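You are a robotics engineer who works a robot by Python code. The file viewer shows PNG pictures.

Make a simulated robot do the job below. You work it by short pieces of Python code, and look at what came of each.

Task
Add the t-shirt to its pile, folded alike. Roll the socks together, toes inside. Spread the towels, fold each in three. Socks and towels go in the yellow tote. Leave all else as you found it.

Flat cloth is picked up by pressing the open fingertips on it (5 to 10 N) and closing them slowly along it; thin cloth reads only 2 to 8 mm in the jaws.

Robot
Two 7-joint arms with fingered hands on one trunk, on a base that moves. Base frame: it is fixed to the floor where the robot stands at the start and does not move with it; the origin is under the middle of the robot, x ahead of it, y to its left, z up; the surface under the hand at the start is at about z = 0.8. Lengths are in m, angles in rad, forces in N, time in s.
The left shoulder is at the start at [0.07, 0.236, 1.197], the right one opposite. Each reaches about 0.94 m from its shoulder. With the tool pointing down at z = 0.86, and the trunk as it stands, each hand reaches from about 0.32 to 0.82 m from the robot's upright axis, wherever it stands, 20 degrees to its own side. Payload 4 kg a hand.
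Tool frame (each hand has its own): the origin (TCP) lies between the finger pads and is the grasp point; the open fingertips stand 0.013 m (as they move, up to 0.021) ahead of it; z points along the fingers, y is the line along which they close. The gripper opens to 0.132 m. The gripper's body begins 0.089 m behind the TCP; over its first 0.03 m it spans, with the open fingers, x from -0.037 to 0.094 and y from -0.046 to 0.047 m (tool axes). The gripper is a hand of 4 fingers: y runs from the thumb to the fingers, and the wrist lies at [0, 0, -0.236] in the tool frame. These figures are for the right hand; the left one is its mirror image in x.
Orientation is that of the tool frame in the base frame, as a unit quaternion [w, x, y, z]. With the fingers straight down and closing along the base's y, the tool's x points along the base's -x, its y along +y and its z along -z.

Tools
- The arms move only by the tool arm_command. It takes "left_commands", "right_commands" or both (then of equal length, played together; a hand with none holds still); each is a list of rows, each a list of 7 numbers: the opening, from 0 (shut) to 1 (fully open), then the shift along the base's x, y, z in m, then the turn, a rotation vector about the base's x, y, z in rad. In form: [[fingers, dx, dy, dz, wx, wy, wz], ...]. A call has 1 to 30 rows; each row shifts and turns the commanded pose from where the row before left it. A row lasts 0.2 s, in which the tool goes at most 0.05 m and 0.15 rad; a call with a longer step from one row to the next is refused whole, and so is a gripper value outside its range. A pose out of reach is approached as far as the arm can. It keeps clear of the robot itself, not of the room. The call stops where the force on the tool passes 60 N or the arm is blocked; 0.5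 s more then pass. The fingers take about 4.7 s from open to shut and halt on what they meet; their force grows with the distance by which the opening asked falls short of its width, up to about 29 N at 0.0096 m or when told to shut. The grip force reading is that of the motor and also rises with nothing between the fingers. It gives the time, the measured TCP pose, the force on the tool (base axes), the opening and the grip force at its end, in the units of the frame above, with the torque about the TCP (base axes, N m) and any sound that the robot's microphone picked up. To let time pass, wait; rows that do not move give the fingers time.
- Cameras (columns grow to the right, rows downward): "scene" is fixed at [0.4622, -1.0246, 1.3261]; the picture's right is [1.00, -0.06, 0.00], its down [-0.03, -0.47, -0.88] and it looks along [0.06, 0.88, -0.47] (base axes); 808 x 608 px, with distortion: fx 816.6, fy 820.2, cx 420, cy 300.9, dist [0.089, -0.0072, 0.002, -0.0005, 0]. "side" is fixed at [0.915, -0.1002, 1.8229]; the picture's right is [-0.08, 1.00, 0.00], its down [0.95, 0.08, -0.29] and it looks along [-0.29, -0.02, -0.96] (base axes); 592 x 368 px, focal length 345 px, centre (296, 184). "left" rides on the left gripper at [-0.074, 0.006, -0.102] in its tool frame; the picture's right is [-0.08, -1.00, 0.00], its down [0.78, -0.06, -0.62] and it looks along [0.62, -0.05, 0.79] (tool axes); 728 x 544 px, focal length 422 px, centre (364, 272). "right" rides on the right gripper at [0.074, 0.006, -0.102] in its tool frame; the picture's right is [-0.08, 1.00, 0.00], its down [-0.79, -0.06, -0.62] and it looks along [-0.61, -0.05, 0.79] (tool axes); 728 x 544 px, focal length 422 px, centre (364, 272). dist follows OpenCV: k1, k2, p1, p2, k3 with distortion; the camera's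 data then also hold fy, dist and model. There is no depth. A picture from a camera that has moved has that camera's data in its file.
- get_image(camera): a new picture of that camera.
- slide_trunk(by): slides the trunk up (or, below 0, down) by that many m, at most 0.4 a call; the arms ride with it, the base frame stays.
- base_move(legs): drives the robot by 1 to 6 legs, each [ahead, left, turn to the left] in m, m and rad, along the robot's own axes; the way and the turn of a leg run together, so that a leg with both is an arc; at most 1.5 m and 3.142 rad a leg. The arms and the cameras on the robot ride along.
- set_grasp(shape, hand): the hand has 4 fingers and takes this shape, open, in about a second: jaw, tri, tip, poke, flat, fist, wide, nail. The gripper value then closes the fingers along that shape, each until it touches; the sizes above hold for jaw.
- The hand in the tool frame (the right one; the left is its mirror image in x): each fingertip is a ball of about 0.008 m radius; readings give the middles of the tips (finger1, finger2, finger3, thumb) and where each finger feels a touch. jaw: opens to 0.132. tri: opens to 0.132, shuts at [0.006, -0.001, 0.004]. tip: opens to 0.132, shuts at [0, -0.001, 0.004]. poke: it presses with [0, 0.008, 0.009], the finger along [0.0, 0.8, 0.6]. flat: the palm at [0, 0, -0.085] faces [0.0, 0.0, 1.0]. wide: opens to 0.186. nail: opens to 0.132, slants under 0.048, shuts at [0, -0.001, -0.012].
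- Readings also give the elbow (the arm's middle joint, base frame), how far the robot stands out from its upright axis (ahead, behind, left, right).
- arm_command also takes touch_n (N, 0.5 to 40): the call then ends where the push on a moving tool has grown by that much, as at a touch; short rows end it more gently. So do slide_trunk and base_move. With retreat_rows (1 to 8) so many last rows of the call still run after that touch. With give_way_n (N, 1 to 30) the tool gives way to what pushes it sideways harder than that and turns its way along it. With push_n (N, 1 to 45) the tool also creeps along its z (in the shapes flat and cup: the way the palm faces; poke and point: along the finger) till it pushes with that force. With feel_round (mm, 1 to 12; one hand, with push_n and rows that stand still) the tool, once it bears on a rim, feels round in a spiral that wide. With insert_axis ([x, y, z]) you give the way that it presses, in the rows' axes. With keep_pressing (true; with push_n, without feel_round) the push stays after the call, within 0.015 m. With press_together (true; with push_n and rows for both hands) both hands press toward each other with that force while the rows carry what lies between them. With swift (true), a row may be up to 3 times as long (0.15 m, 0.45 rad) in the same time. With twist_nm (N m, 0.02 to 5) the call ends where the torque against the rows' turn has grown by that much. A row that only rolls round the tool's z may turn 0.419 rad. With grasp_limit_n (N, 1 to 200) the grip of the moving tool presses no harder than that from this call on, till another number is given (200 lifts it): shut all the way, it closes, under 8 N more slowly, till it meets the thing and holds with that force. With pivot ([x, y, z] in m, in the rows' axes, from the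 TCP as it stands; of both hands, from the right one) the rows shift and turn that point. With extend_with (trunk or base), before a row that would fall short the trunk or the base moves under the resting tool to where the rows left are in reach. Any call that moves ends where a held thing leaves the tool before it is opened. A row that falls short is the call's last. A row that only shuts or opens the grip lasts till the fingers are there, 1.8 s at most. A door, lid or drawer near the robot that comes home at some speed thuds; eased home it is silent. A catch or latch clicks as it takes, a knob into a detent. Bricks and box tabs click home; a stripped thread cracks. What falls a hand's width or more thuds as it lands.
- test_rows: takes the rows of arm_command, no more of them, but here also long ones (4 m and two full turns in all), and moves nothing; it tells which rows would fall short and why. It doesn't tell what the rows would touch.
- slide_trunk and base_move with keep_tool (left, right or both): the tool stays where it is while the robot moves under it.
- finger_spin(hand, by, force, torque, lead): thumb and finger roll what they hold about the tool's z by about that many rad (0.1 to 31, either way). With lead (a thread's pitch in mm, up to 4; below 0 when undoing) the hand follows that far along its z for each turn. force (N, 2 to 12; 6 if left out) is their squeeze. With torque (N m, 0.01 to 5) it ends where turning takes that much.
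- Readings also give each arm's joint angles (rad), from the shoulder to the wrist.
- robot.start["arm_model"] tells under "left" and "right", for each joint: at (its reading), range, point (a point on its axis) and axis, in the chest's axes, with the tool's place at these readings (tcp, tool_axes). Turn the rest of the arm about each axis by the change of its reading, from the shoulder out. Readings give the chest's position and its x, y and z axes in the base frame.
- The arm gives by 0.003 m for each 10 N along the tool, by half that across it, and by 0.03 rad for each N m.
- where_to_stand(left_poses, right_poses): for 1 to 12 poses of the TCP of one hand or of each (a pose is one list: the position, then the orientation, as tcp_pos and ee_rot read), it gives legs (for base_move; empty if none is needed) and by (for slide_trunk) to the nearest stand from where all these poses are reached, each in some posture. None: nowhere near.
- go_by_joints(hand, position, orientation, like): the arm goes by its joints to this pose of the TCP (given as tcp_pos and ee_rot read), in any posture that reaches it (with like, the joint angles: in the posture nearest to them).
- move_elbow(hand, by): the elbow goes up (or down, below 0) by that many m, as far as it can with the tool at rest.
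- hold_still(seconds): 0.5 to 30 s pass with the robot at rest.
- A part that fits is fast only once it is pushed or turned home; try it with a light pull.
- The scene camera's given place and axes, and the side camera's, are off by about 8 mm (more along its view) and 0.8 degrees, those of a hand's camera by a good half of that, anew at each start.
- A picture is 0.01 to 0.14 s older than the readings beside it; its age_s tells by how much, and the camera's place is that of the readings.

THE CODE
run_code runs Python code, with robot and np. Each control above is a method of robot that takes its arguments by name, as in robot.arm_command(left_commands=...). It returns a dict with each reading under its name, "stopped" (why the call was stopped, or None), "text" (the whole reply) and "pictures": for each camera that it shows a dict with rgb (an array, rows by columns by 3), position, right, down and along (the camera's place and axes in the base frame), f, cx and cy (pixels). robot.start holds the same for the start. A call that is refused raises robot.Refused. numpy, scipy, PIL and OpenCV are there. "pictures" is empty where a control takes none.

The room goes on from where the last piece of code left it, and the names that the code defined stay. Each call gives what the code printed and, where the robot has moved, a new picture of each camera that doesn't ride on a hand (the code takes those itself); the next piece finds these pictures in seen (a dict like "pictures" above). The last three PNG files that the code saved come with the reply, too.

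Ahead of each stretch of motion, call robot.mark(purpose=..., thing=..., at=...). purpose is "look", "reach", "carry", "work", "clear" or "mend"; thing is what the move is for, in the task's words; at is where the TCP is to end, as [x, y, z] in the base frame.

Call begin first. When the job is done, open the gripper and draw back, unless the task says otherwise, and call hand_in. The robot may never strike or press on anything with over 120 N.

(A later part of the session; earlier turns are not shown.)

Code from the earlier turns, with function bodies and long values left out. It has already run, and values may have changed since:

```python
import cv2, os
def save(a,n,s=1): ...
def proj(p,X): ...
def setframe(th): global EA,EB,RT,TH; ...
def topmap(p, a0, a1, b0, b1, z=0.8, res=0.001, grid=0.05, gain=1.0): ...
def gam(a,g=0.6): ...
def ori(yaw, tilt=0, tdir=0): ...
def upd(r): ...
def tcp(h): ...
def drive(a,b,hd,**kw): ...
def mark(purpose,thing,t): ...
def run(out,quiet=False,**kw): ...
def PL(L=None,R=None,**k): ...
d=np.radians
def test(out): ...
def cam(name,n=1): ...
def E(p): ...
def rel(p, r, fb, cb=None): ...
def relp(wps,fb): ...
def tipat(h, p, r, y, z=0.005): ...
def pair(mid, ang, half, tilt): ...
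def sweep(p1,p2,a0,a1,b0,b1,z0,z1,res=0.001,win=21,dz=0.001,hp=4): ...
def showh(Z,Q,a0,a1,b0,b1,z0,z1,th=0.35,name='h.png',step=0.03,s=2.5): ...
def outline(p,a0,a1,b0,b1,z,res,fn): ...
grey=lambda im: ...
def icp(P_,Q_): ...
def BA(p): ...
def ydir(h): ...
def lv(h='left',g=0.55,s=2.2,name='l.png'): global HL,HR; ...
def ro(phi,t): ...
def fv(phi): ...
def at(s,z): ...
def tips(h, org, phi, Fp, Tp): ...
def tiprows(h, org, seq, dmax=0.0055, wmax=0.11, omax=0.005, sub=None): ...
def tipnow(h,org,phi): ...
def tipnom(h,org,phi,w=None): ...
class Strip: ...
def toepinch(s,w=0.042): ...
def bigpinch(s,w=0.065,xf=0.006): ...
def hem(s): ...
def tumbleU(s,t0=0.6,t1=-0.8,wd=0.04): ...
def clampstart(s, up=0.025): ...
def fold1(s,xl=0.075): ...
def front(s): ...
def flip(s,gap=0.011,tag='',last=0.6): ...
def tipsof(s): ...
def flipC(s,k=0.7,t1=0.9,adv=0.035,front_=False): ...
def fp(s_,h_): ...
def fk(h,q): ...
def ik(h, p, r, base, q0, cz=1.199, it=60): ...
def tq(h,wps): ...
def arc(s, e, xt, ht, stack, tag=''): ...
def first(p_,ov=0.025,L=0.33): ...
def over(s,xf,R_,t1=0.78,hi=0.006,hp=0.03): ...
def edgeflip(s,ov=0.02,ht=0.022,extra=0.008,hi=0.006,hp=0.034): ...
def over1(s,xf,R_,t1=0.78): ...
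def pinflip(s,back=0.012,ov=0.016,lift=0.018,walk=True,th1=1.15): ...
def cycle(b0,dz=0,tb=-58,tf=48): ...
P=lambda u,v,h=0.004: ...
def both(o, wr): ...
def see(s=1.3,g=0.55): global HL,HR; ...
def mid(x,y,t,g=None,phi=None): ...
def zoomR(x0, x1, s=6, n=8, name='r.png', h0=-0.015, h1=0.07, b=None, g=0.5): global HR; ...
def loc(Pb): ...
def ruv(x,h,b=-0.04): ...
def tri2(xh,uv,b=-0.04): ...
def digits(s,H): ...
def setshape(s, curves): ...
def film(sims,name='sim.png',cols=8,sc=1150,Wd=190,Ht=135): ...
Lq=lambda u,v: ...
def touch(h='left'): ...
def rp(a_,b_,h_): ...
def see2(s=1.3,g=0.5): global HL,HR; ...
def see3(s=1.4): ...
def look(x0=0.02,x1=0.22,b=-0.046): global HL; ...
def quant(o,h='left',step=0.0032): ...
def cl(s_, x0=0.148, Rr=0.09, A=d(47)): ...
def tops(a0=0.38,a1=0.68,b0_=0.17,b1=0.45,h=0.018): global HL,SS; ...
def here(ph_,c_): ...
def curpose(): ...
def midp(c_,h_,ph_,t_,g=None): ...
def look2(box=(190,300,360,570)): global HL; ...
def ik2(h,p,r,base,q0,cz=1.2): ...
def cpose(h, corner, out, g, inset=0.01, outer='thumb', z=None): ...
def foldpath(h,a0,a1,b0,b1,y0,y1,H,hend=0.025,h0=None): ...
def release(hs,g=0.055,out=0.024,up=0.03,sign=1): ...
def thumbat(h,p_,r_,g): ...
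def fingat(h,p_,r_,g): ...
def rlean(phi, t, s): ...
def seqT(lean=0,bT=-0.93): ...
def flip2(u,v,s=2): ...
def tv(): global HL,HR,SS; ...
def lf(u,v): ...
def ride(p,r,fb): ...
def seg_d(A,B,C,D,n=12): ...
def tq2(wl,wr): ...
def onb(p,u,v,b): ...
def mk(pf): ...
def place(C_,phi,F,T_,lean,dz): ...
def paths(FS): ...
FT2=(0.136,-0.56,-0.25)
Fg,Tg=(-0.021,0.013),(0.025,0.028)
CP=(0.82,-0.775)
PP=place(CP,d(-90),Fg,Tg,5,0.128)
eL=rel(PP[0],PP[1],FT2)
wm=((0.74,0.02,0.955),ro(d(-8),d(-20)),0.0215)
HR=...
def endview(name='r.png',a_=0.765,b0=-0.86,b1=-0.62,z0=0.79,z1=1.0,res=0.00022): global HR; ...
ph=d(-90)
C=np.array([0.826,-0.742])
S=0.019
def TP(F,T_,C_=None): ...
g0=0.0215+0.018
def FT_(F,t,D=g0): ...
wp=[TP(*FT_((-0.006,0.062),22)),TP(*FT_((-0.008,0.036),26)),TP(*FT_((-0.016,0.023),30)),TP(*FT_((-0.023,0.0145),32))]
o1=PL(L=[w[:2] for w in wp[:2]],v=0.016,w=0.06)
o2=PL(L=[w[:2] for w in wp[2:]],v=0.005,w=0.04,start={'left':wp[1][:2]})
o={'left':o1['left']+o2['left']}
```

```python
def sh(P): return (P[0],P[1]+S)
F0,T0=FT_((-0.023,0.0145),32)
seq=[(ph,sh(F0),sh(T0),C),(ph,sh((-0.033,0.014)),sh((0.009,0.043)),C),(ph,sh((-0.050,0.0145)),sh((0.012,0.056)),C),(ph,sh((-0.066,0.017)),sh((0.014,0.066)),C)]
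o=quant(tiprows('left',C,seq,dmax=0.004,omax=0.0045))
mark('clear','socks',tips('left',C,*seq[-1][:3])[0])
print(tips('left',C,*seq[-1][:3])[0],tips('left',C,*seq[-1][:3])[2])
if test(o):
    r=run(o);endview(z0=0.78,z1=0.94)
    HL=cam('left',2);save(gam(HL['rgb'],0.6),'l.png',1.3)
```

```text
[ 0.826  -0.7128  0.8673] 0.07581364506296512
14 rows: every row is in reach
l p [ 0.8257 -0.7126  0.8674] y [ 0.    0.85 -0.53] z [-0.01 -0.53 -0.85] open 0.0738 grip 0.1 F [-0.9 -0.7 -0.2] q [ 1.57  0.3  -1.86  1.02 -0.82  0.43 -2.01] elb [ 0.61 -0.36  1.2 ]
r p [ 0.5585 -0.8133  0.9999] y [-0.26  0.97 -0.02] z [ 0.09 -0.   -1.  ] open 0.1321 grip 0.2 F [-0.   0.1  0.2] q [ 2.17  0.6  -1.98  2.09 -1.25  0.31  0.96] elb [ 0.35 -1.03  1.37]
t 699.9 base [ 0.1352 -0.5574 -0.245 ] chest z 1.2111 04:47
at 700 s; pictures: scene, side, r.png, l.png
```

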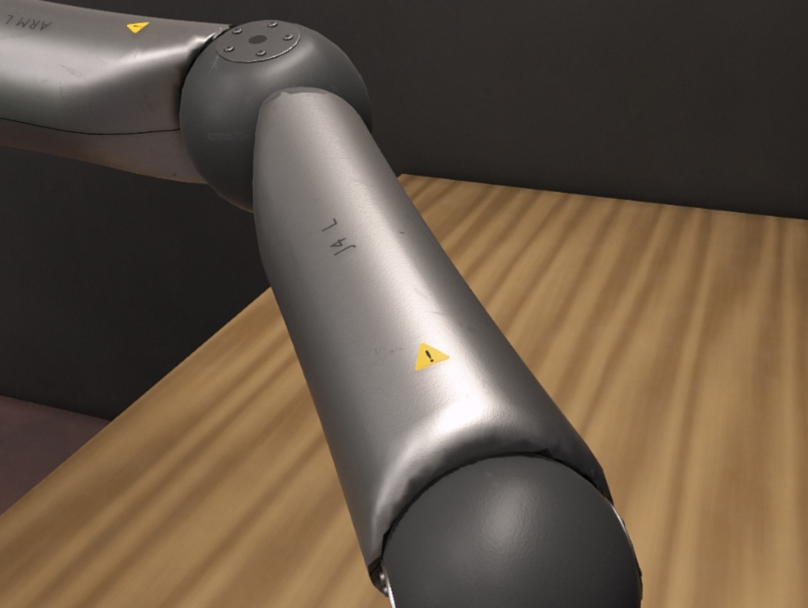

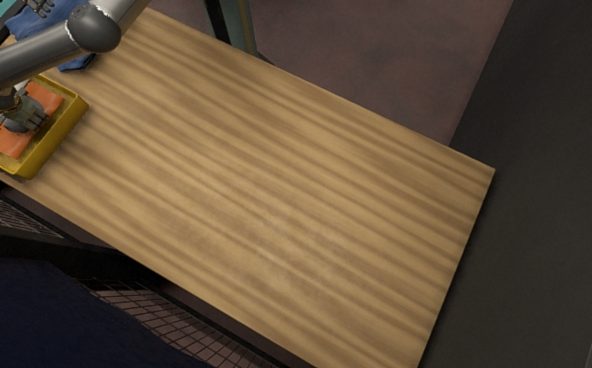

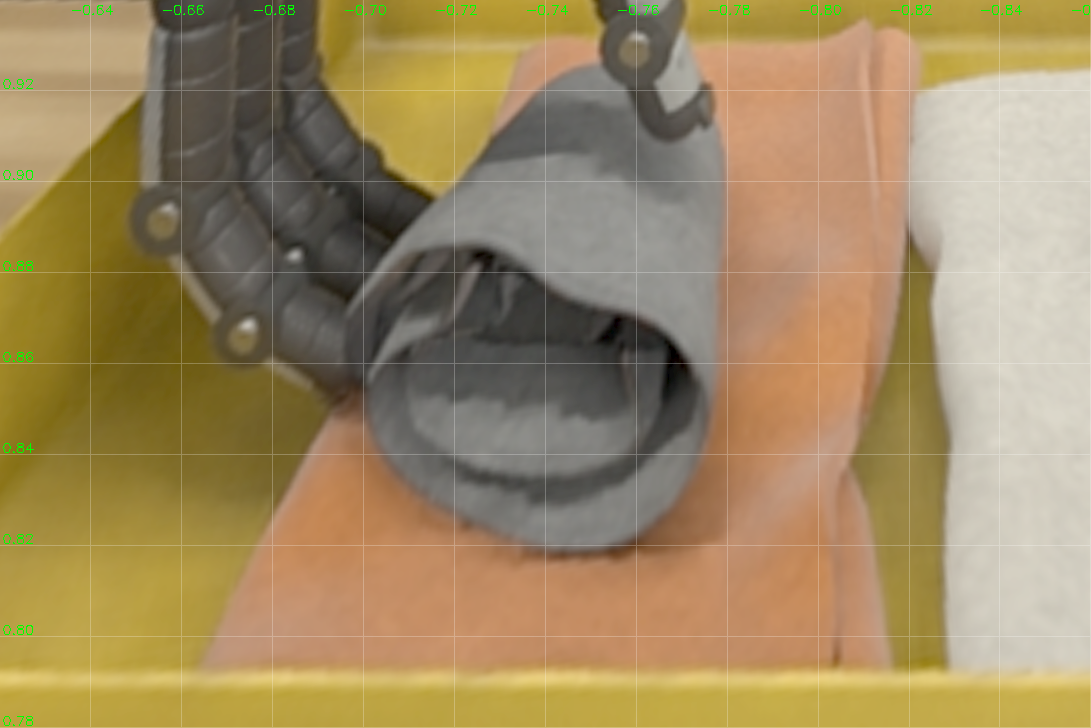

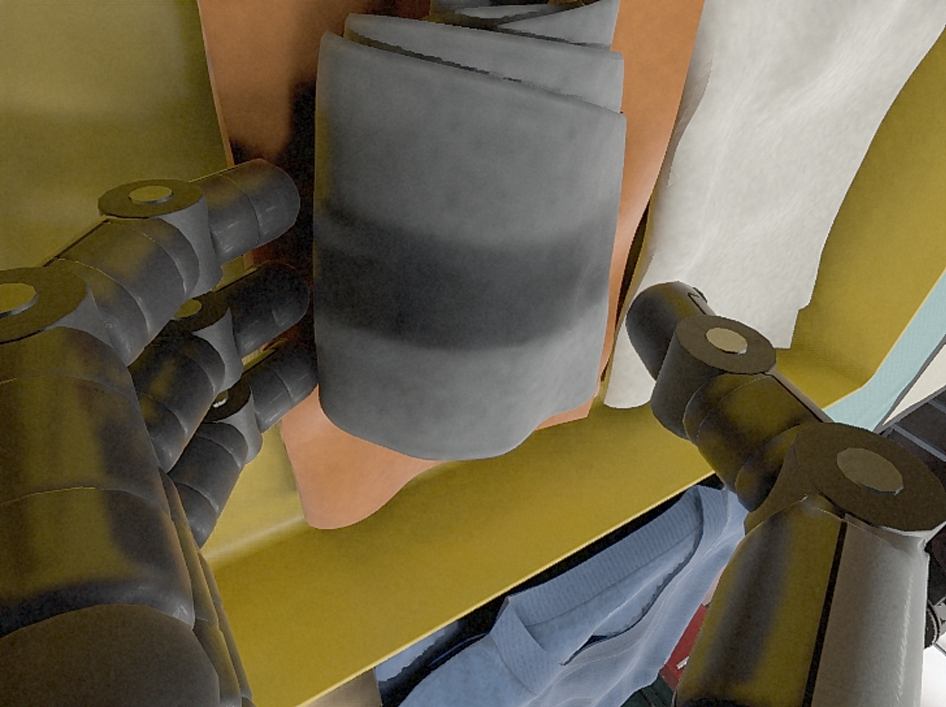

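```python
p_=tcp('left')
L=[(p_+[0,0.008,0.016],ro(ph,d(-28)),0.08),(p_+[0,0.014,0.055],ro(ph,d(-22)),0.09),(np.array([0.815,-0.675,0.975]),ro(ph,d(-18)),0.11)]
o=PL(L=L,v=0.012,w=0.06)
mark('clear','socks',L[-1][0])
if test(o):
    r=run(o);endview(z0=0.78,z1=0.94)
    HL=cam('left',3);save(gam(HL['rgb'],0.6),'l.png',1.6)
```

```text
11 rows: every row is in reach
l p [ 0.8152 -0.6745  0.9751] y [-0.    0.95 -0.31] z [-0.   -0.31 -0.95] open 0.1092 grip 0.0 F [-0.3 -0.3 -0.2] q [ 1.84  0.24 -1.93  1.06 -1.13  0.52 -1.97] elb [ 0.6  -0.38  1.29]
r p [ 0.5584 -0.8134  0.9999] y [-0.26  0.97 -0.02] z [ 0.09 -0.   -1.  ] open 0.1321 grip 0.1 F [ 0.  -0.1 -0.2] q [ 2.17  0.6  -1.98  2.09 -1.25  0.31  0.96] elb [ 0.35 -1.03  1.37]
t 702.5 base [ 0.1352 -0.5574 -0.245 ] chest z 1.2111 04:47
at 702 s; pictures: scene, side, r.png, l.png
```

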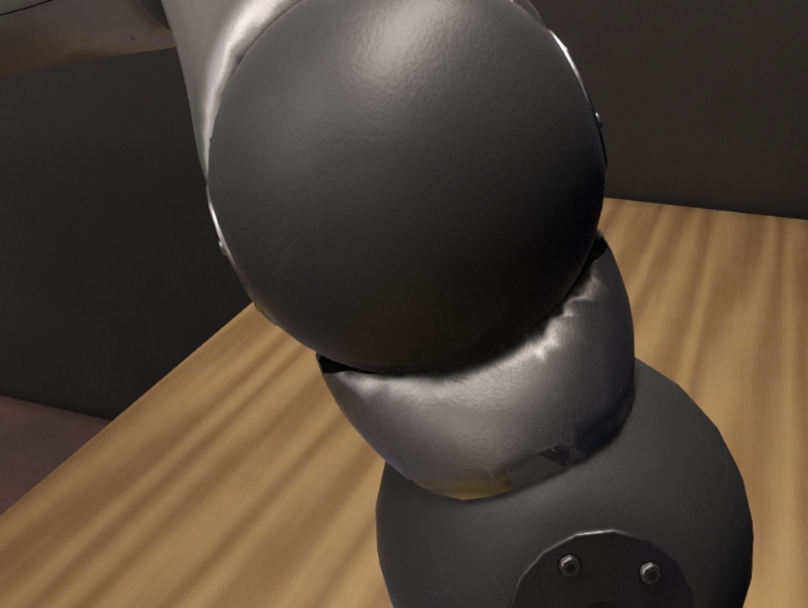

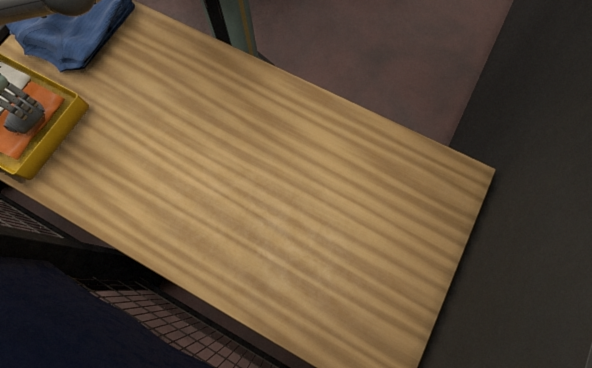

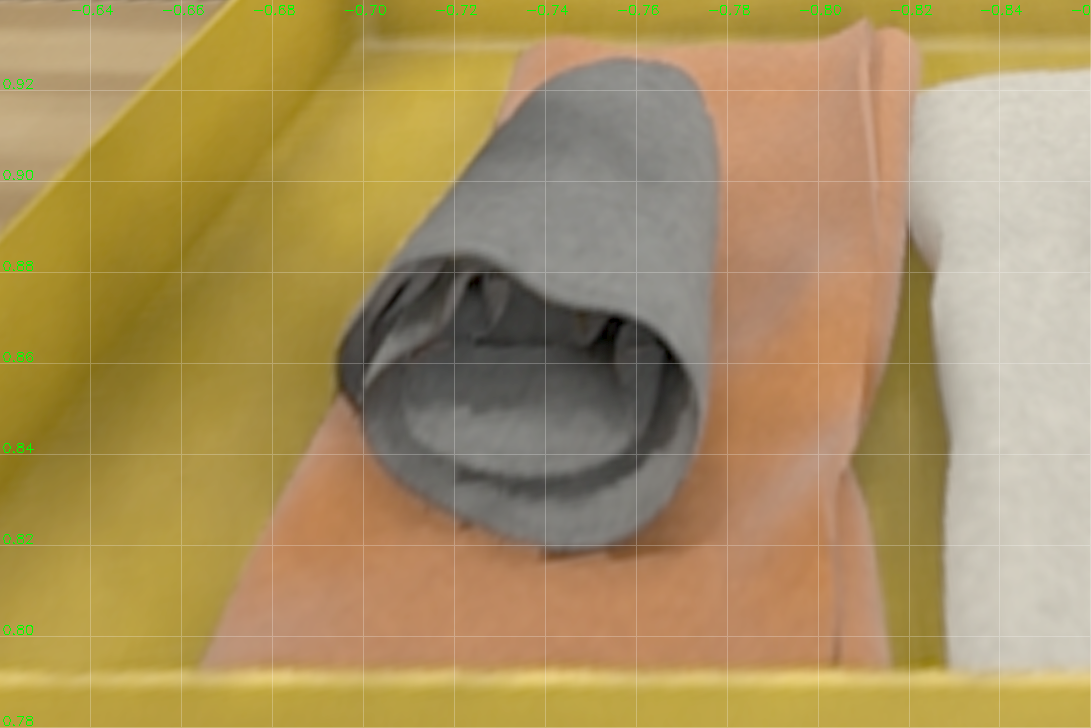

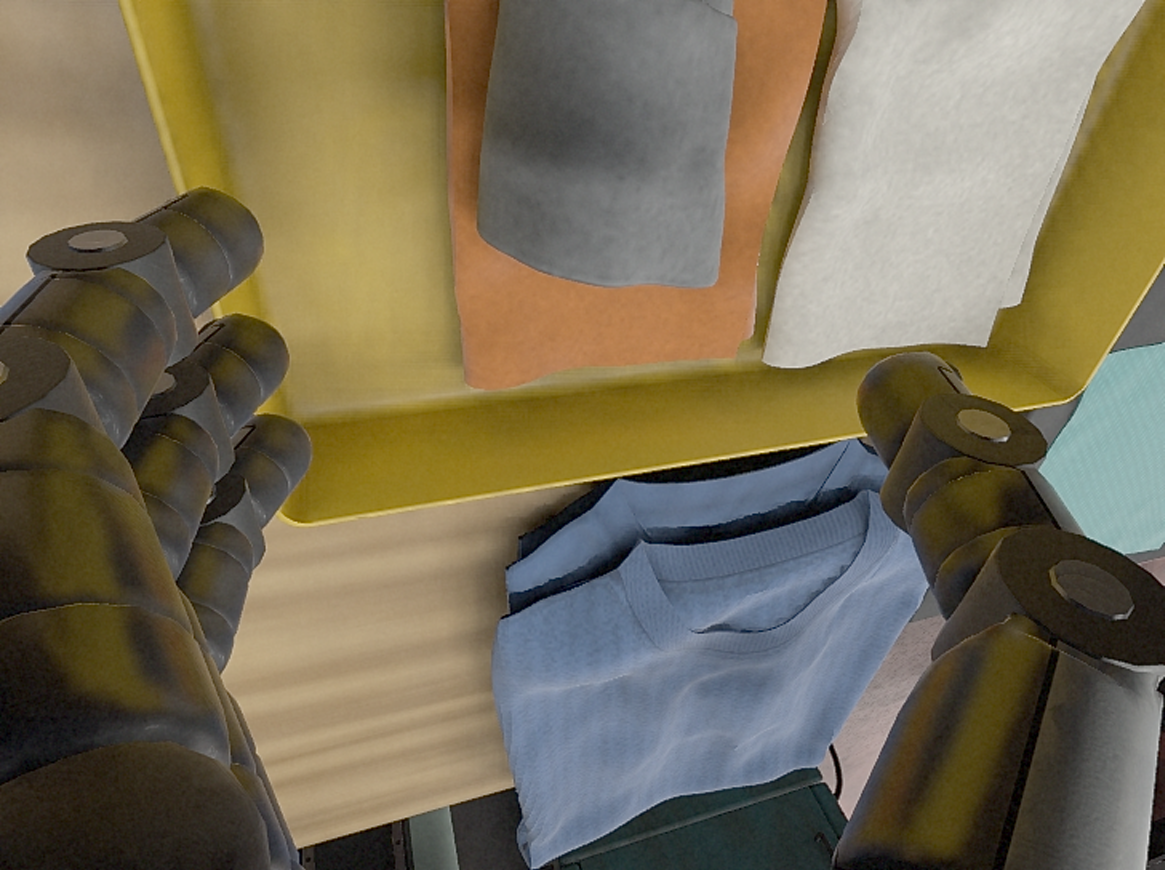

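```python
L=[((0.72,-0.49,1.03),ori(d(165),d(12),d(-80)),0.132)]
o=PL(L=L,v=0.03,w=0.12)
mark('clear','socks',L[0][0])
if test(o):
    r=run(o)
    r0=cam('right',3)['rgb'].astype(float)
    upd(robot.hold_still(seconds=3))
    HR=cam('right',3);HL=cam('left',4)
    df=np.abs(HR['rgb'].astype(float)-r0).mean(2);print('change in tote region',df[230:460,140:560].mean(),np.percentile(df[230:460,140:560],99.5))
    save(gam(HL['rgb'][::-1,::-1].copy(),0.7),'l.png',1.9);save(gam(HR['rgb'][::-1,::-1].copy(),0.75),'r.png',1.7)
    save(gam(topmap(HL,0.62,1.05,-1.04,-0.55,z=0.818,res=0.0005,grid=0.05),0.8),'map.png')
```

```text
12 rows: every row is in reach
l p [ 0.7208 -0.4897  1.0298] y [-0.96  0.25 -0.09] z [ 0.03 -0.2  -0.98] open 0.1321 grip 0.0 F [-0.3 -0.6 -0.2] q [ 2.14  0.78 -1.99  1.8  -1.26  0.41 -0.55] elb [ 0.54 -0.19  1.35]
r p [ 0.5588 -0.8127  1.    ] y [-0.26  0.97 -0.02] z [ 0.09 -0.   -1.  ] open 0.1321 grip 0.1 F [ 0.1  0.3 -0.1] q [ 2.17  0.6  -1.98  2.09 -1.24  0.31  0.96] elb [ 0.35 -1.03  1.37]
t 705.7 base [ 0.1352 -0.5574 -0.245 ] chest z 1.2118 04:48
change in tote region 2.9080469289164945 9.0
at 709 s; pictures: scene, side, l.png, r.png, map.png
```

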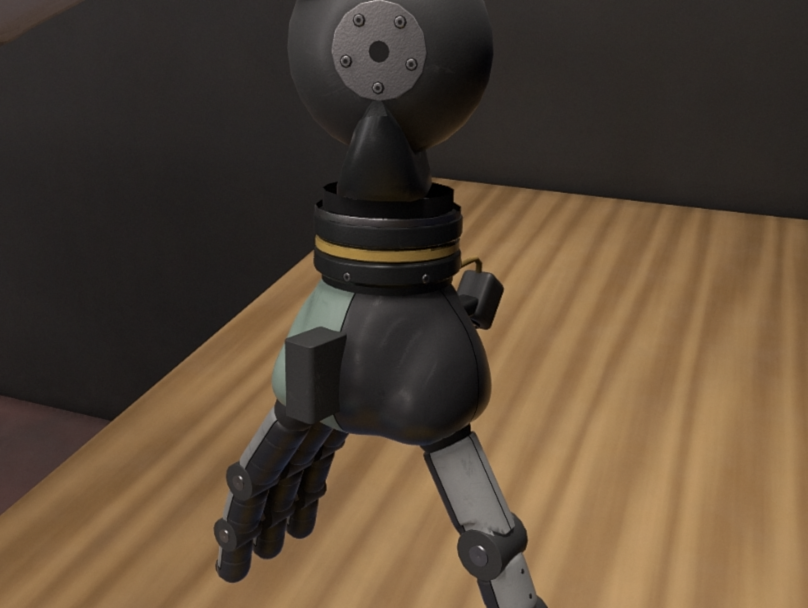

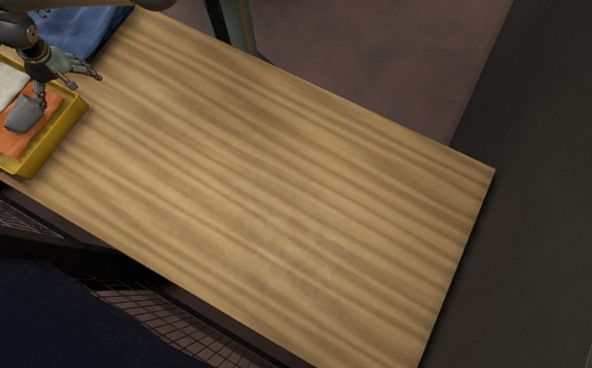

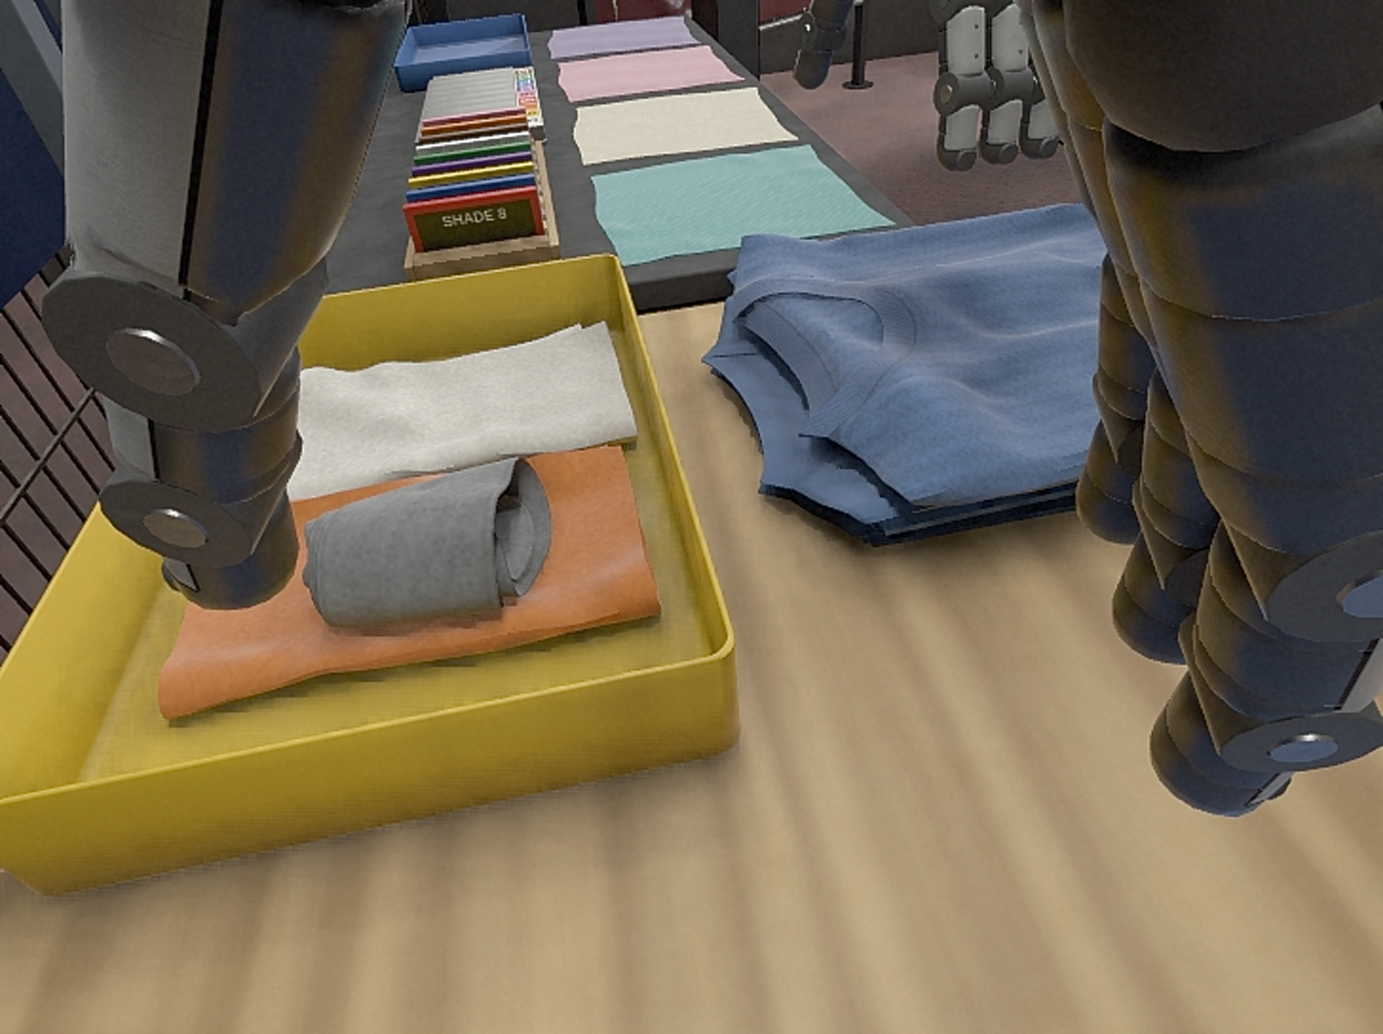

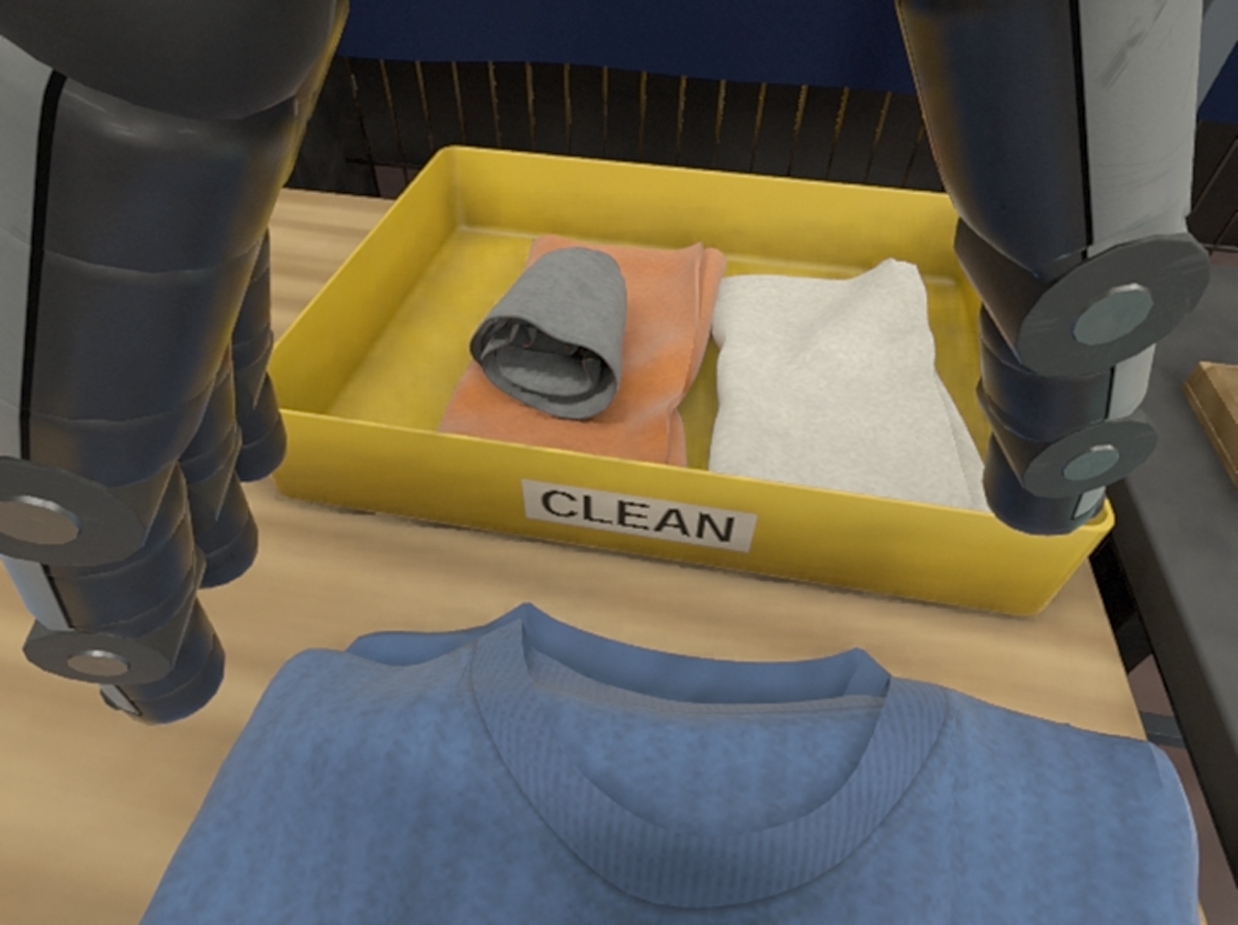

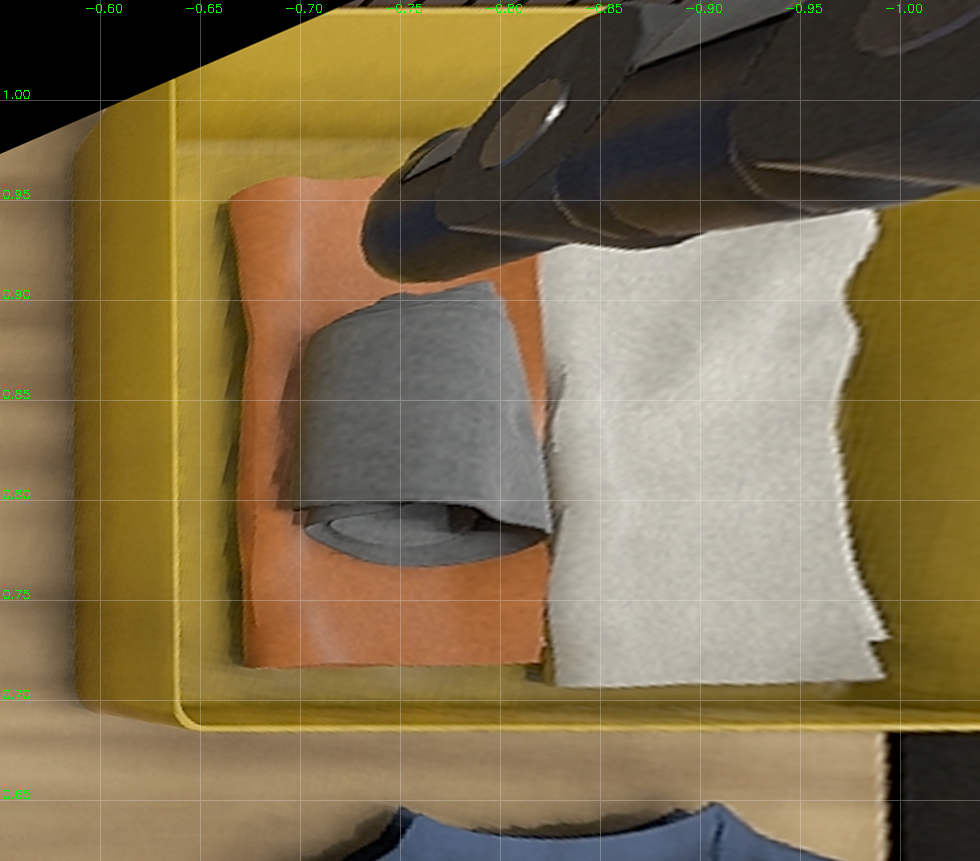

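Request:
hand_in()

```text
Handed in.
```

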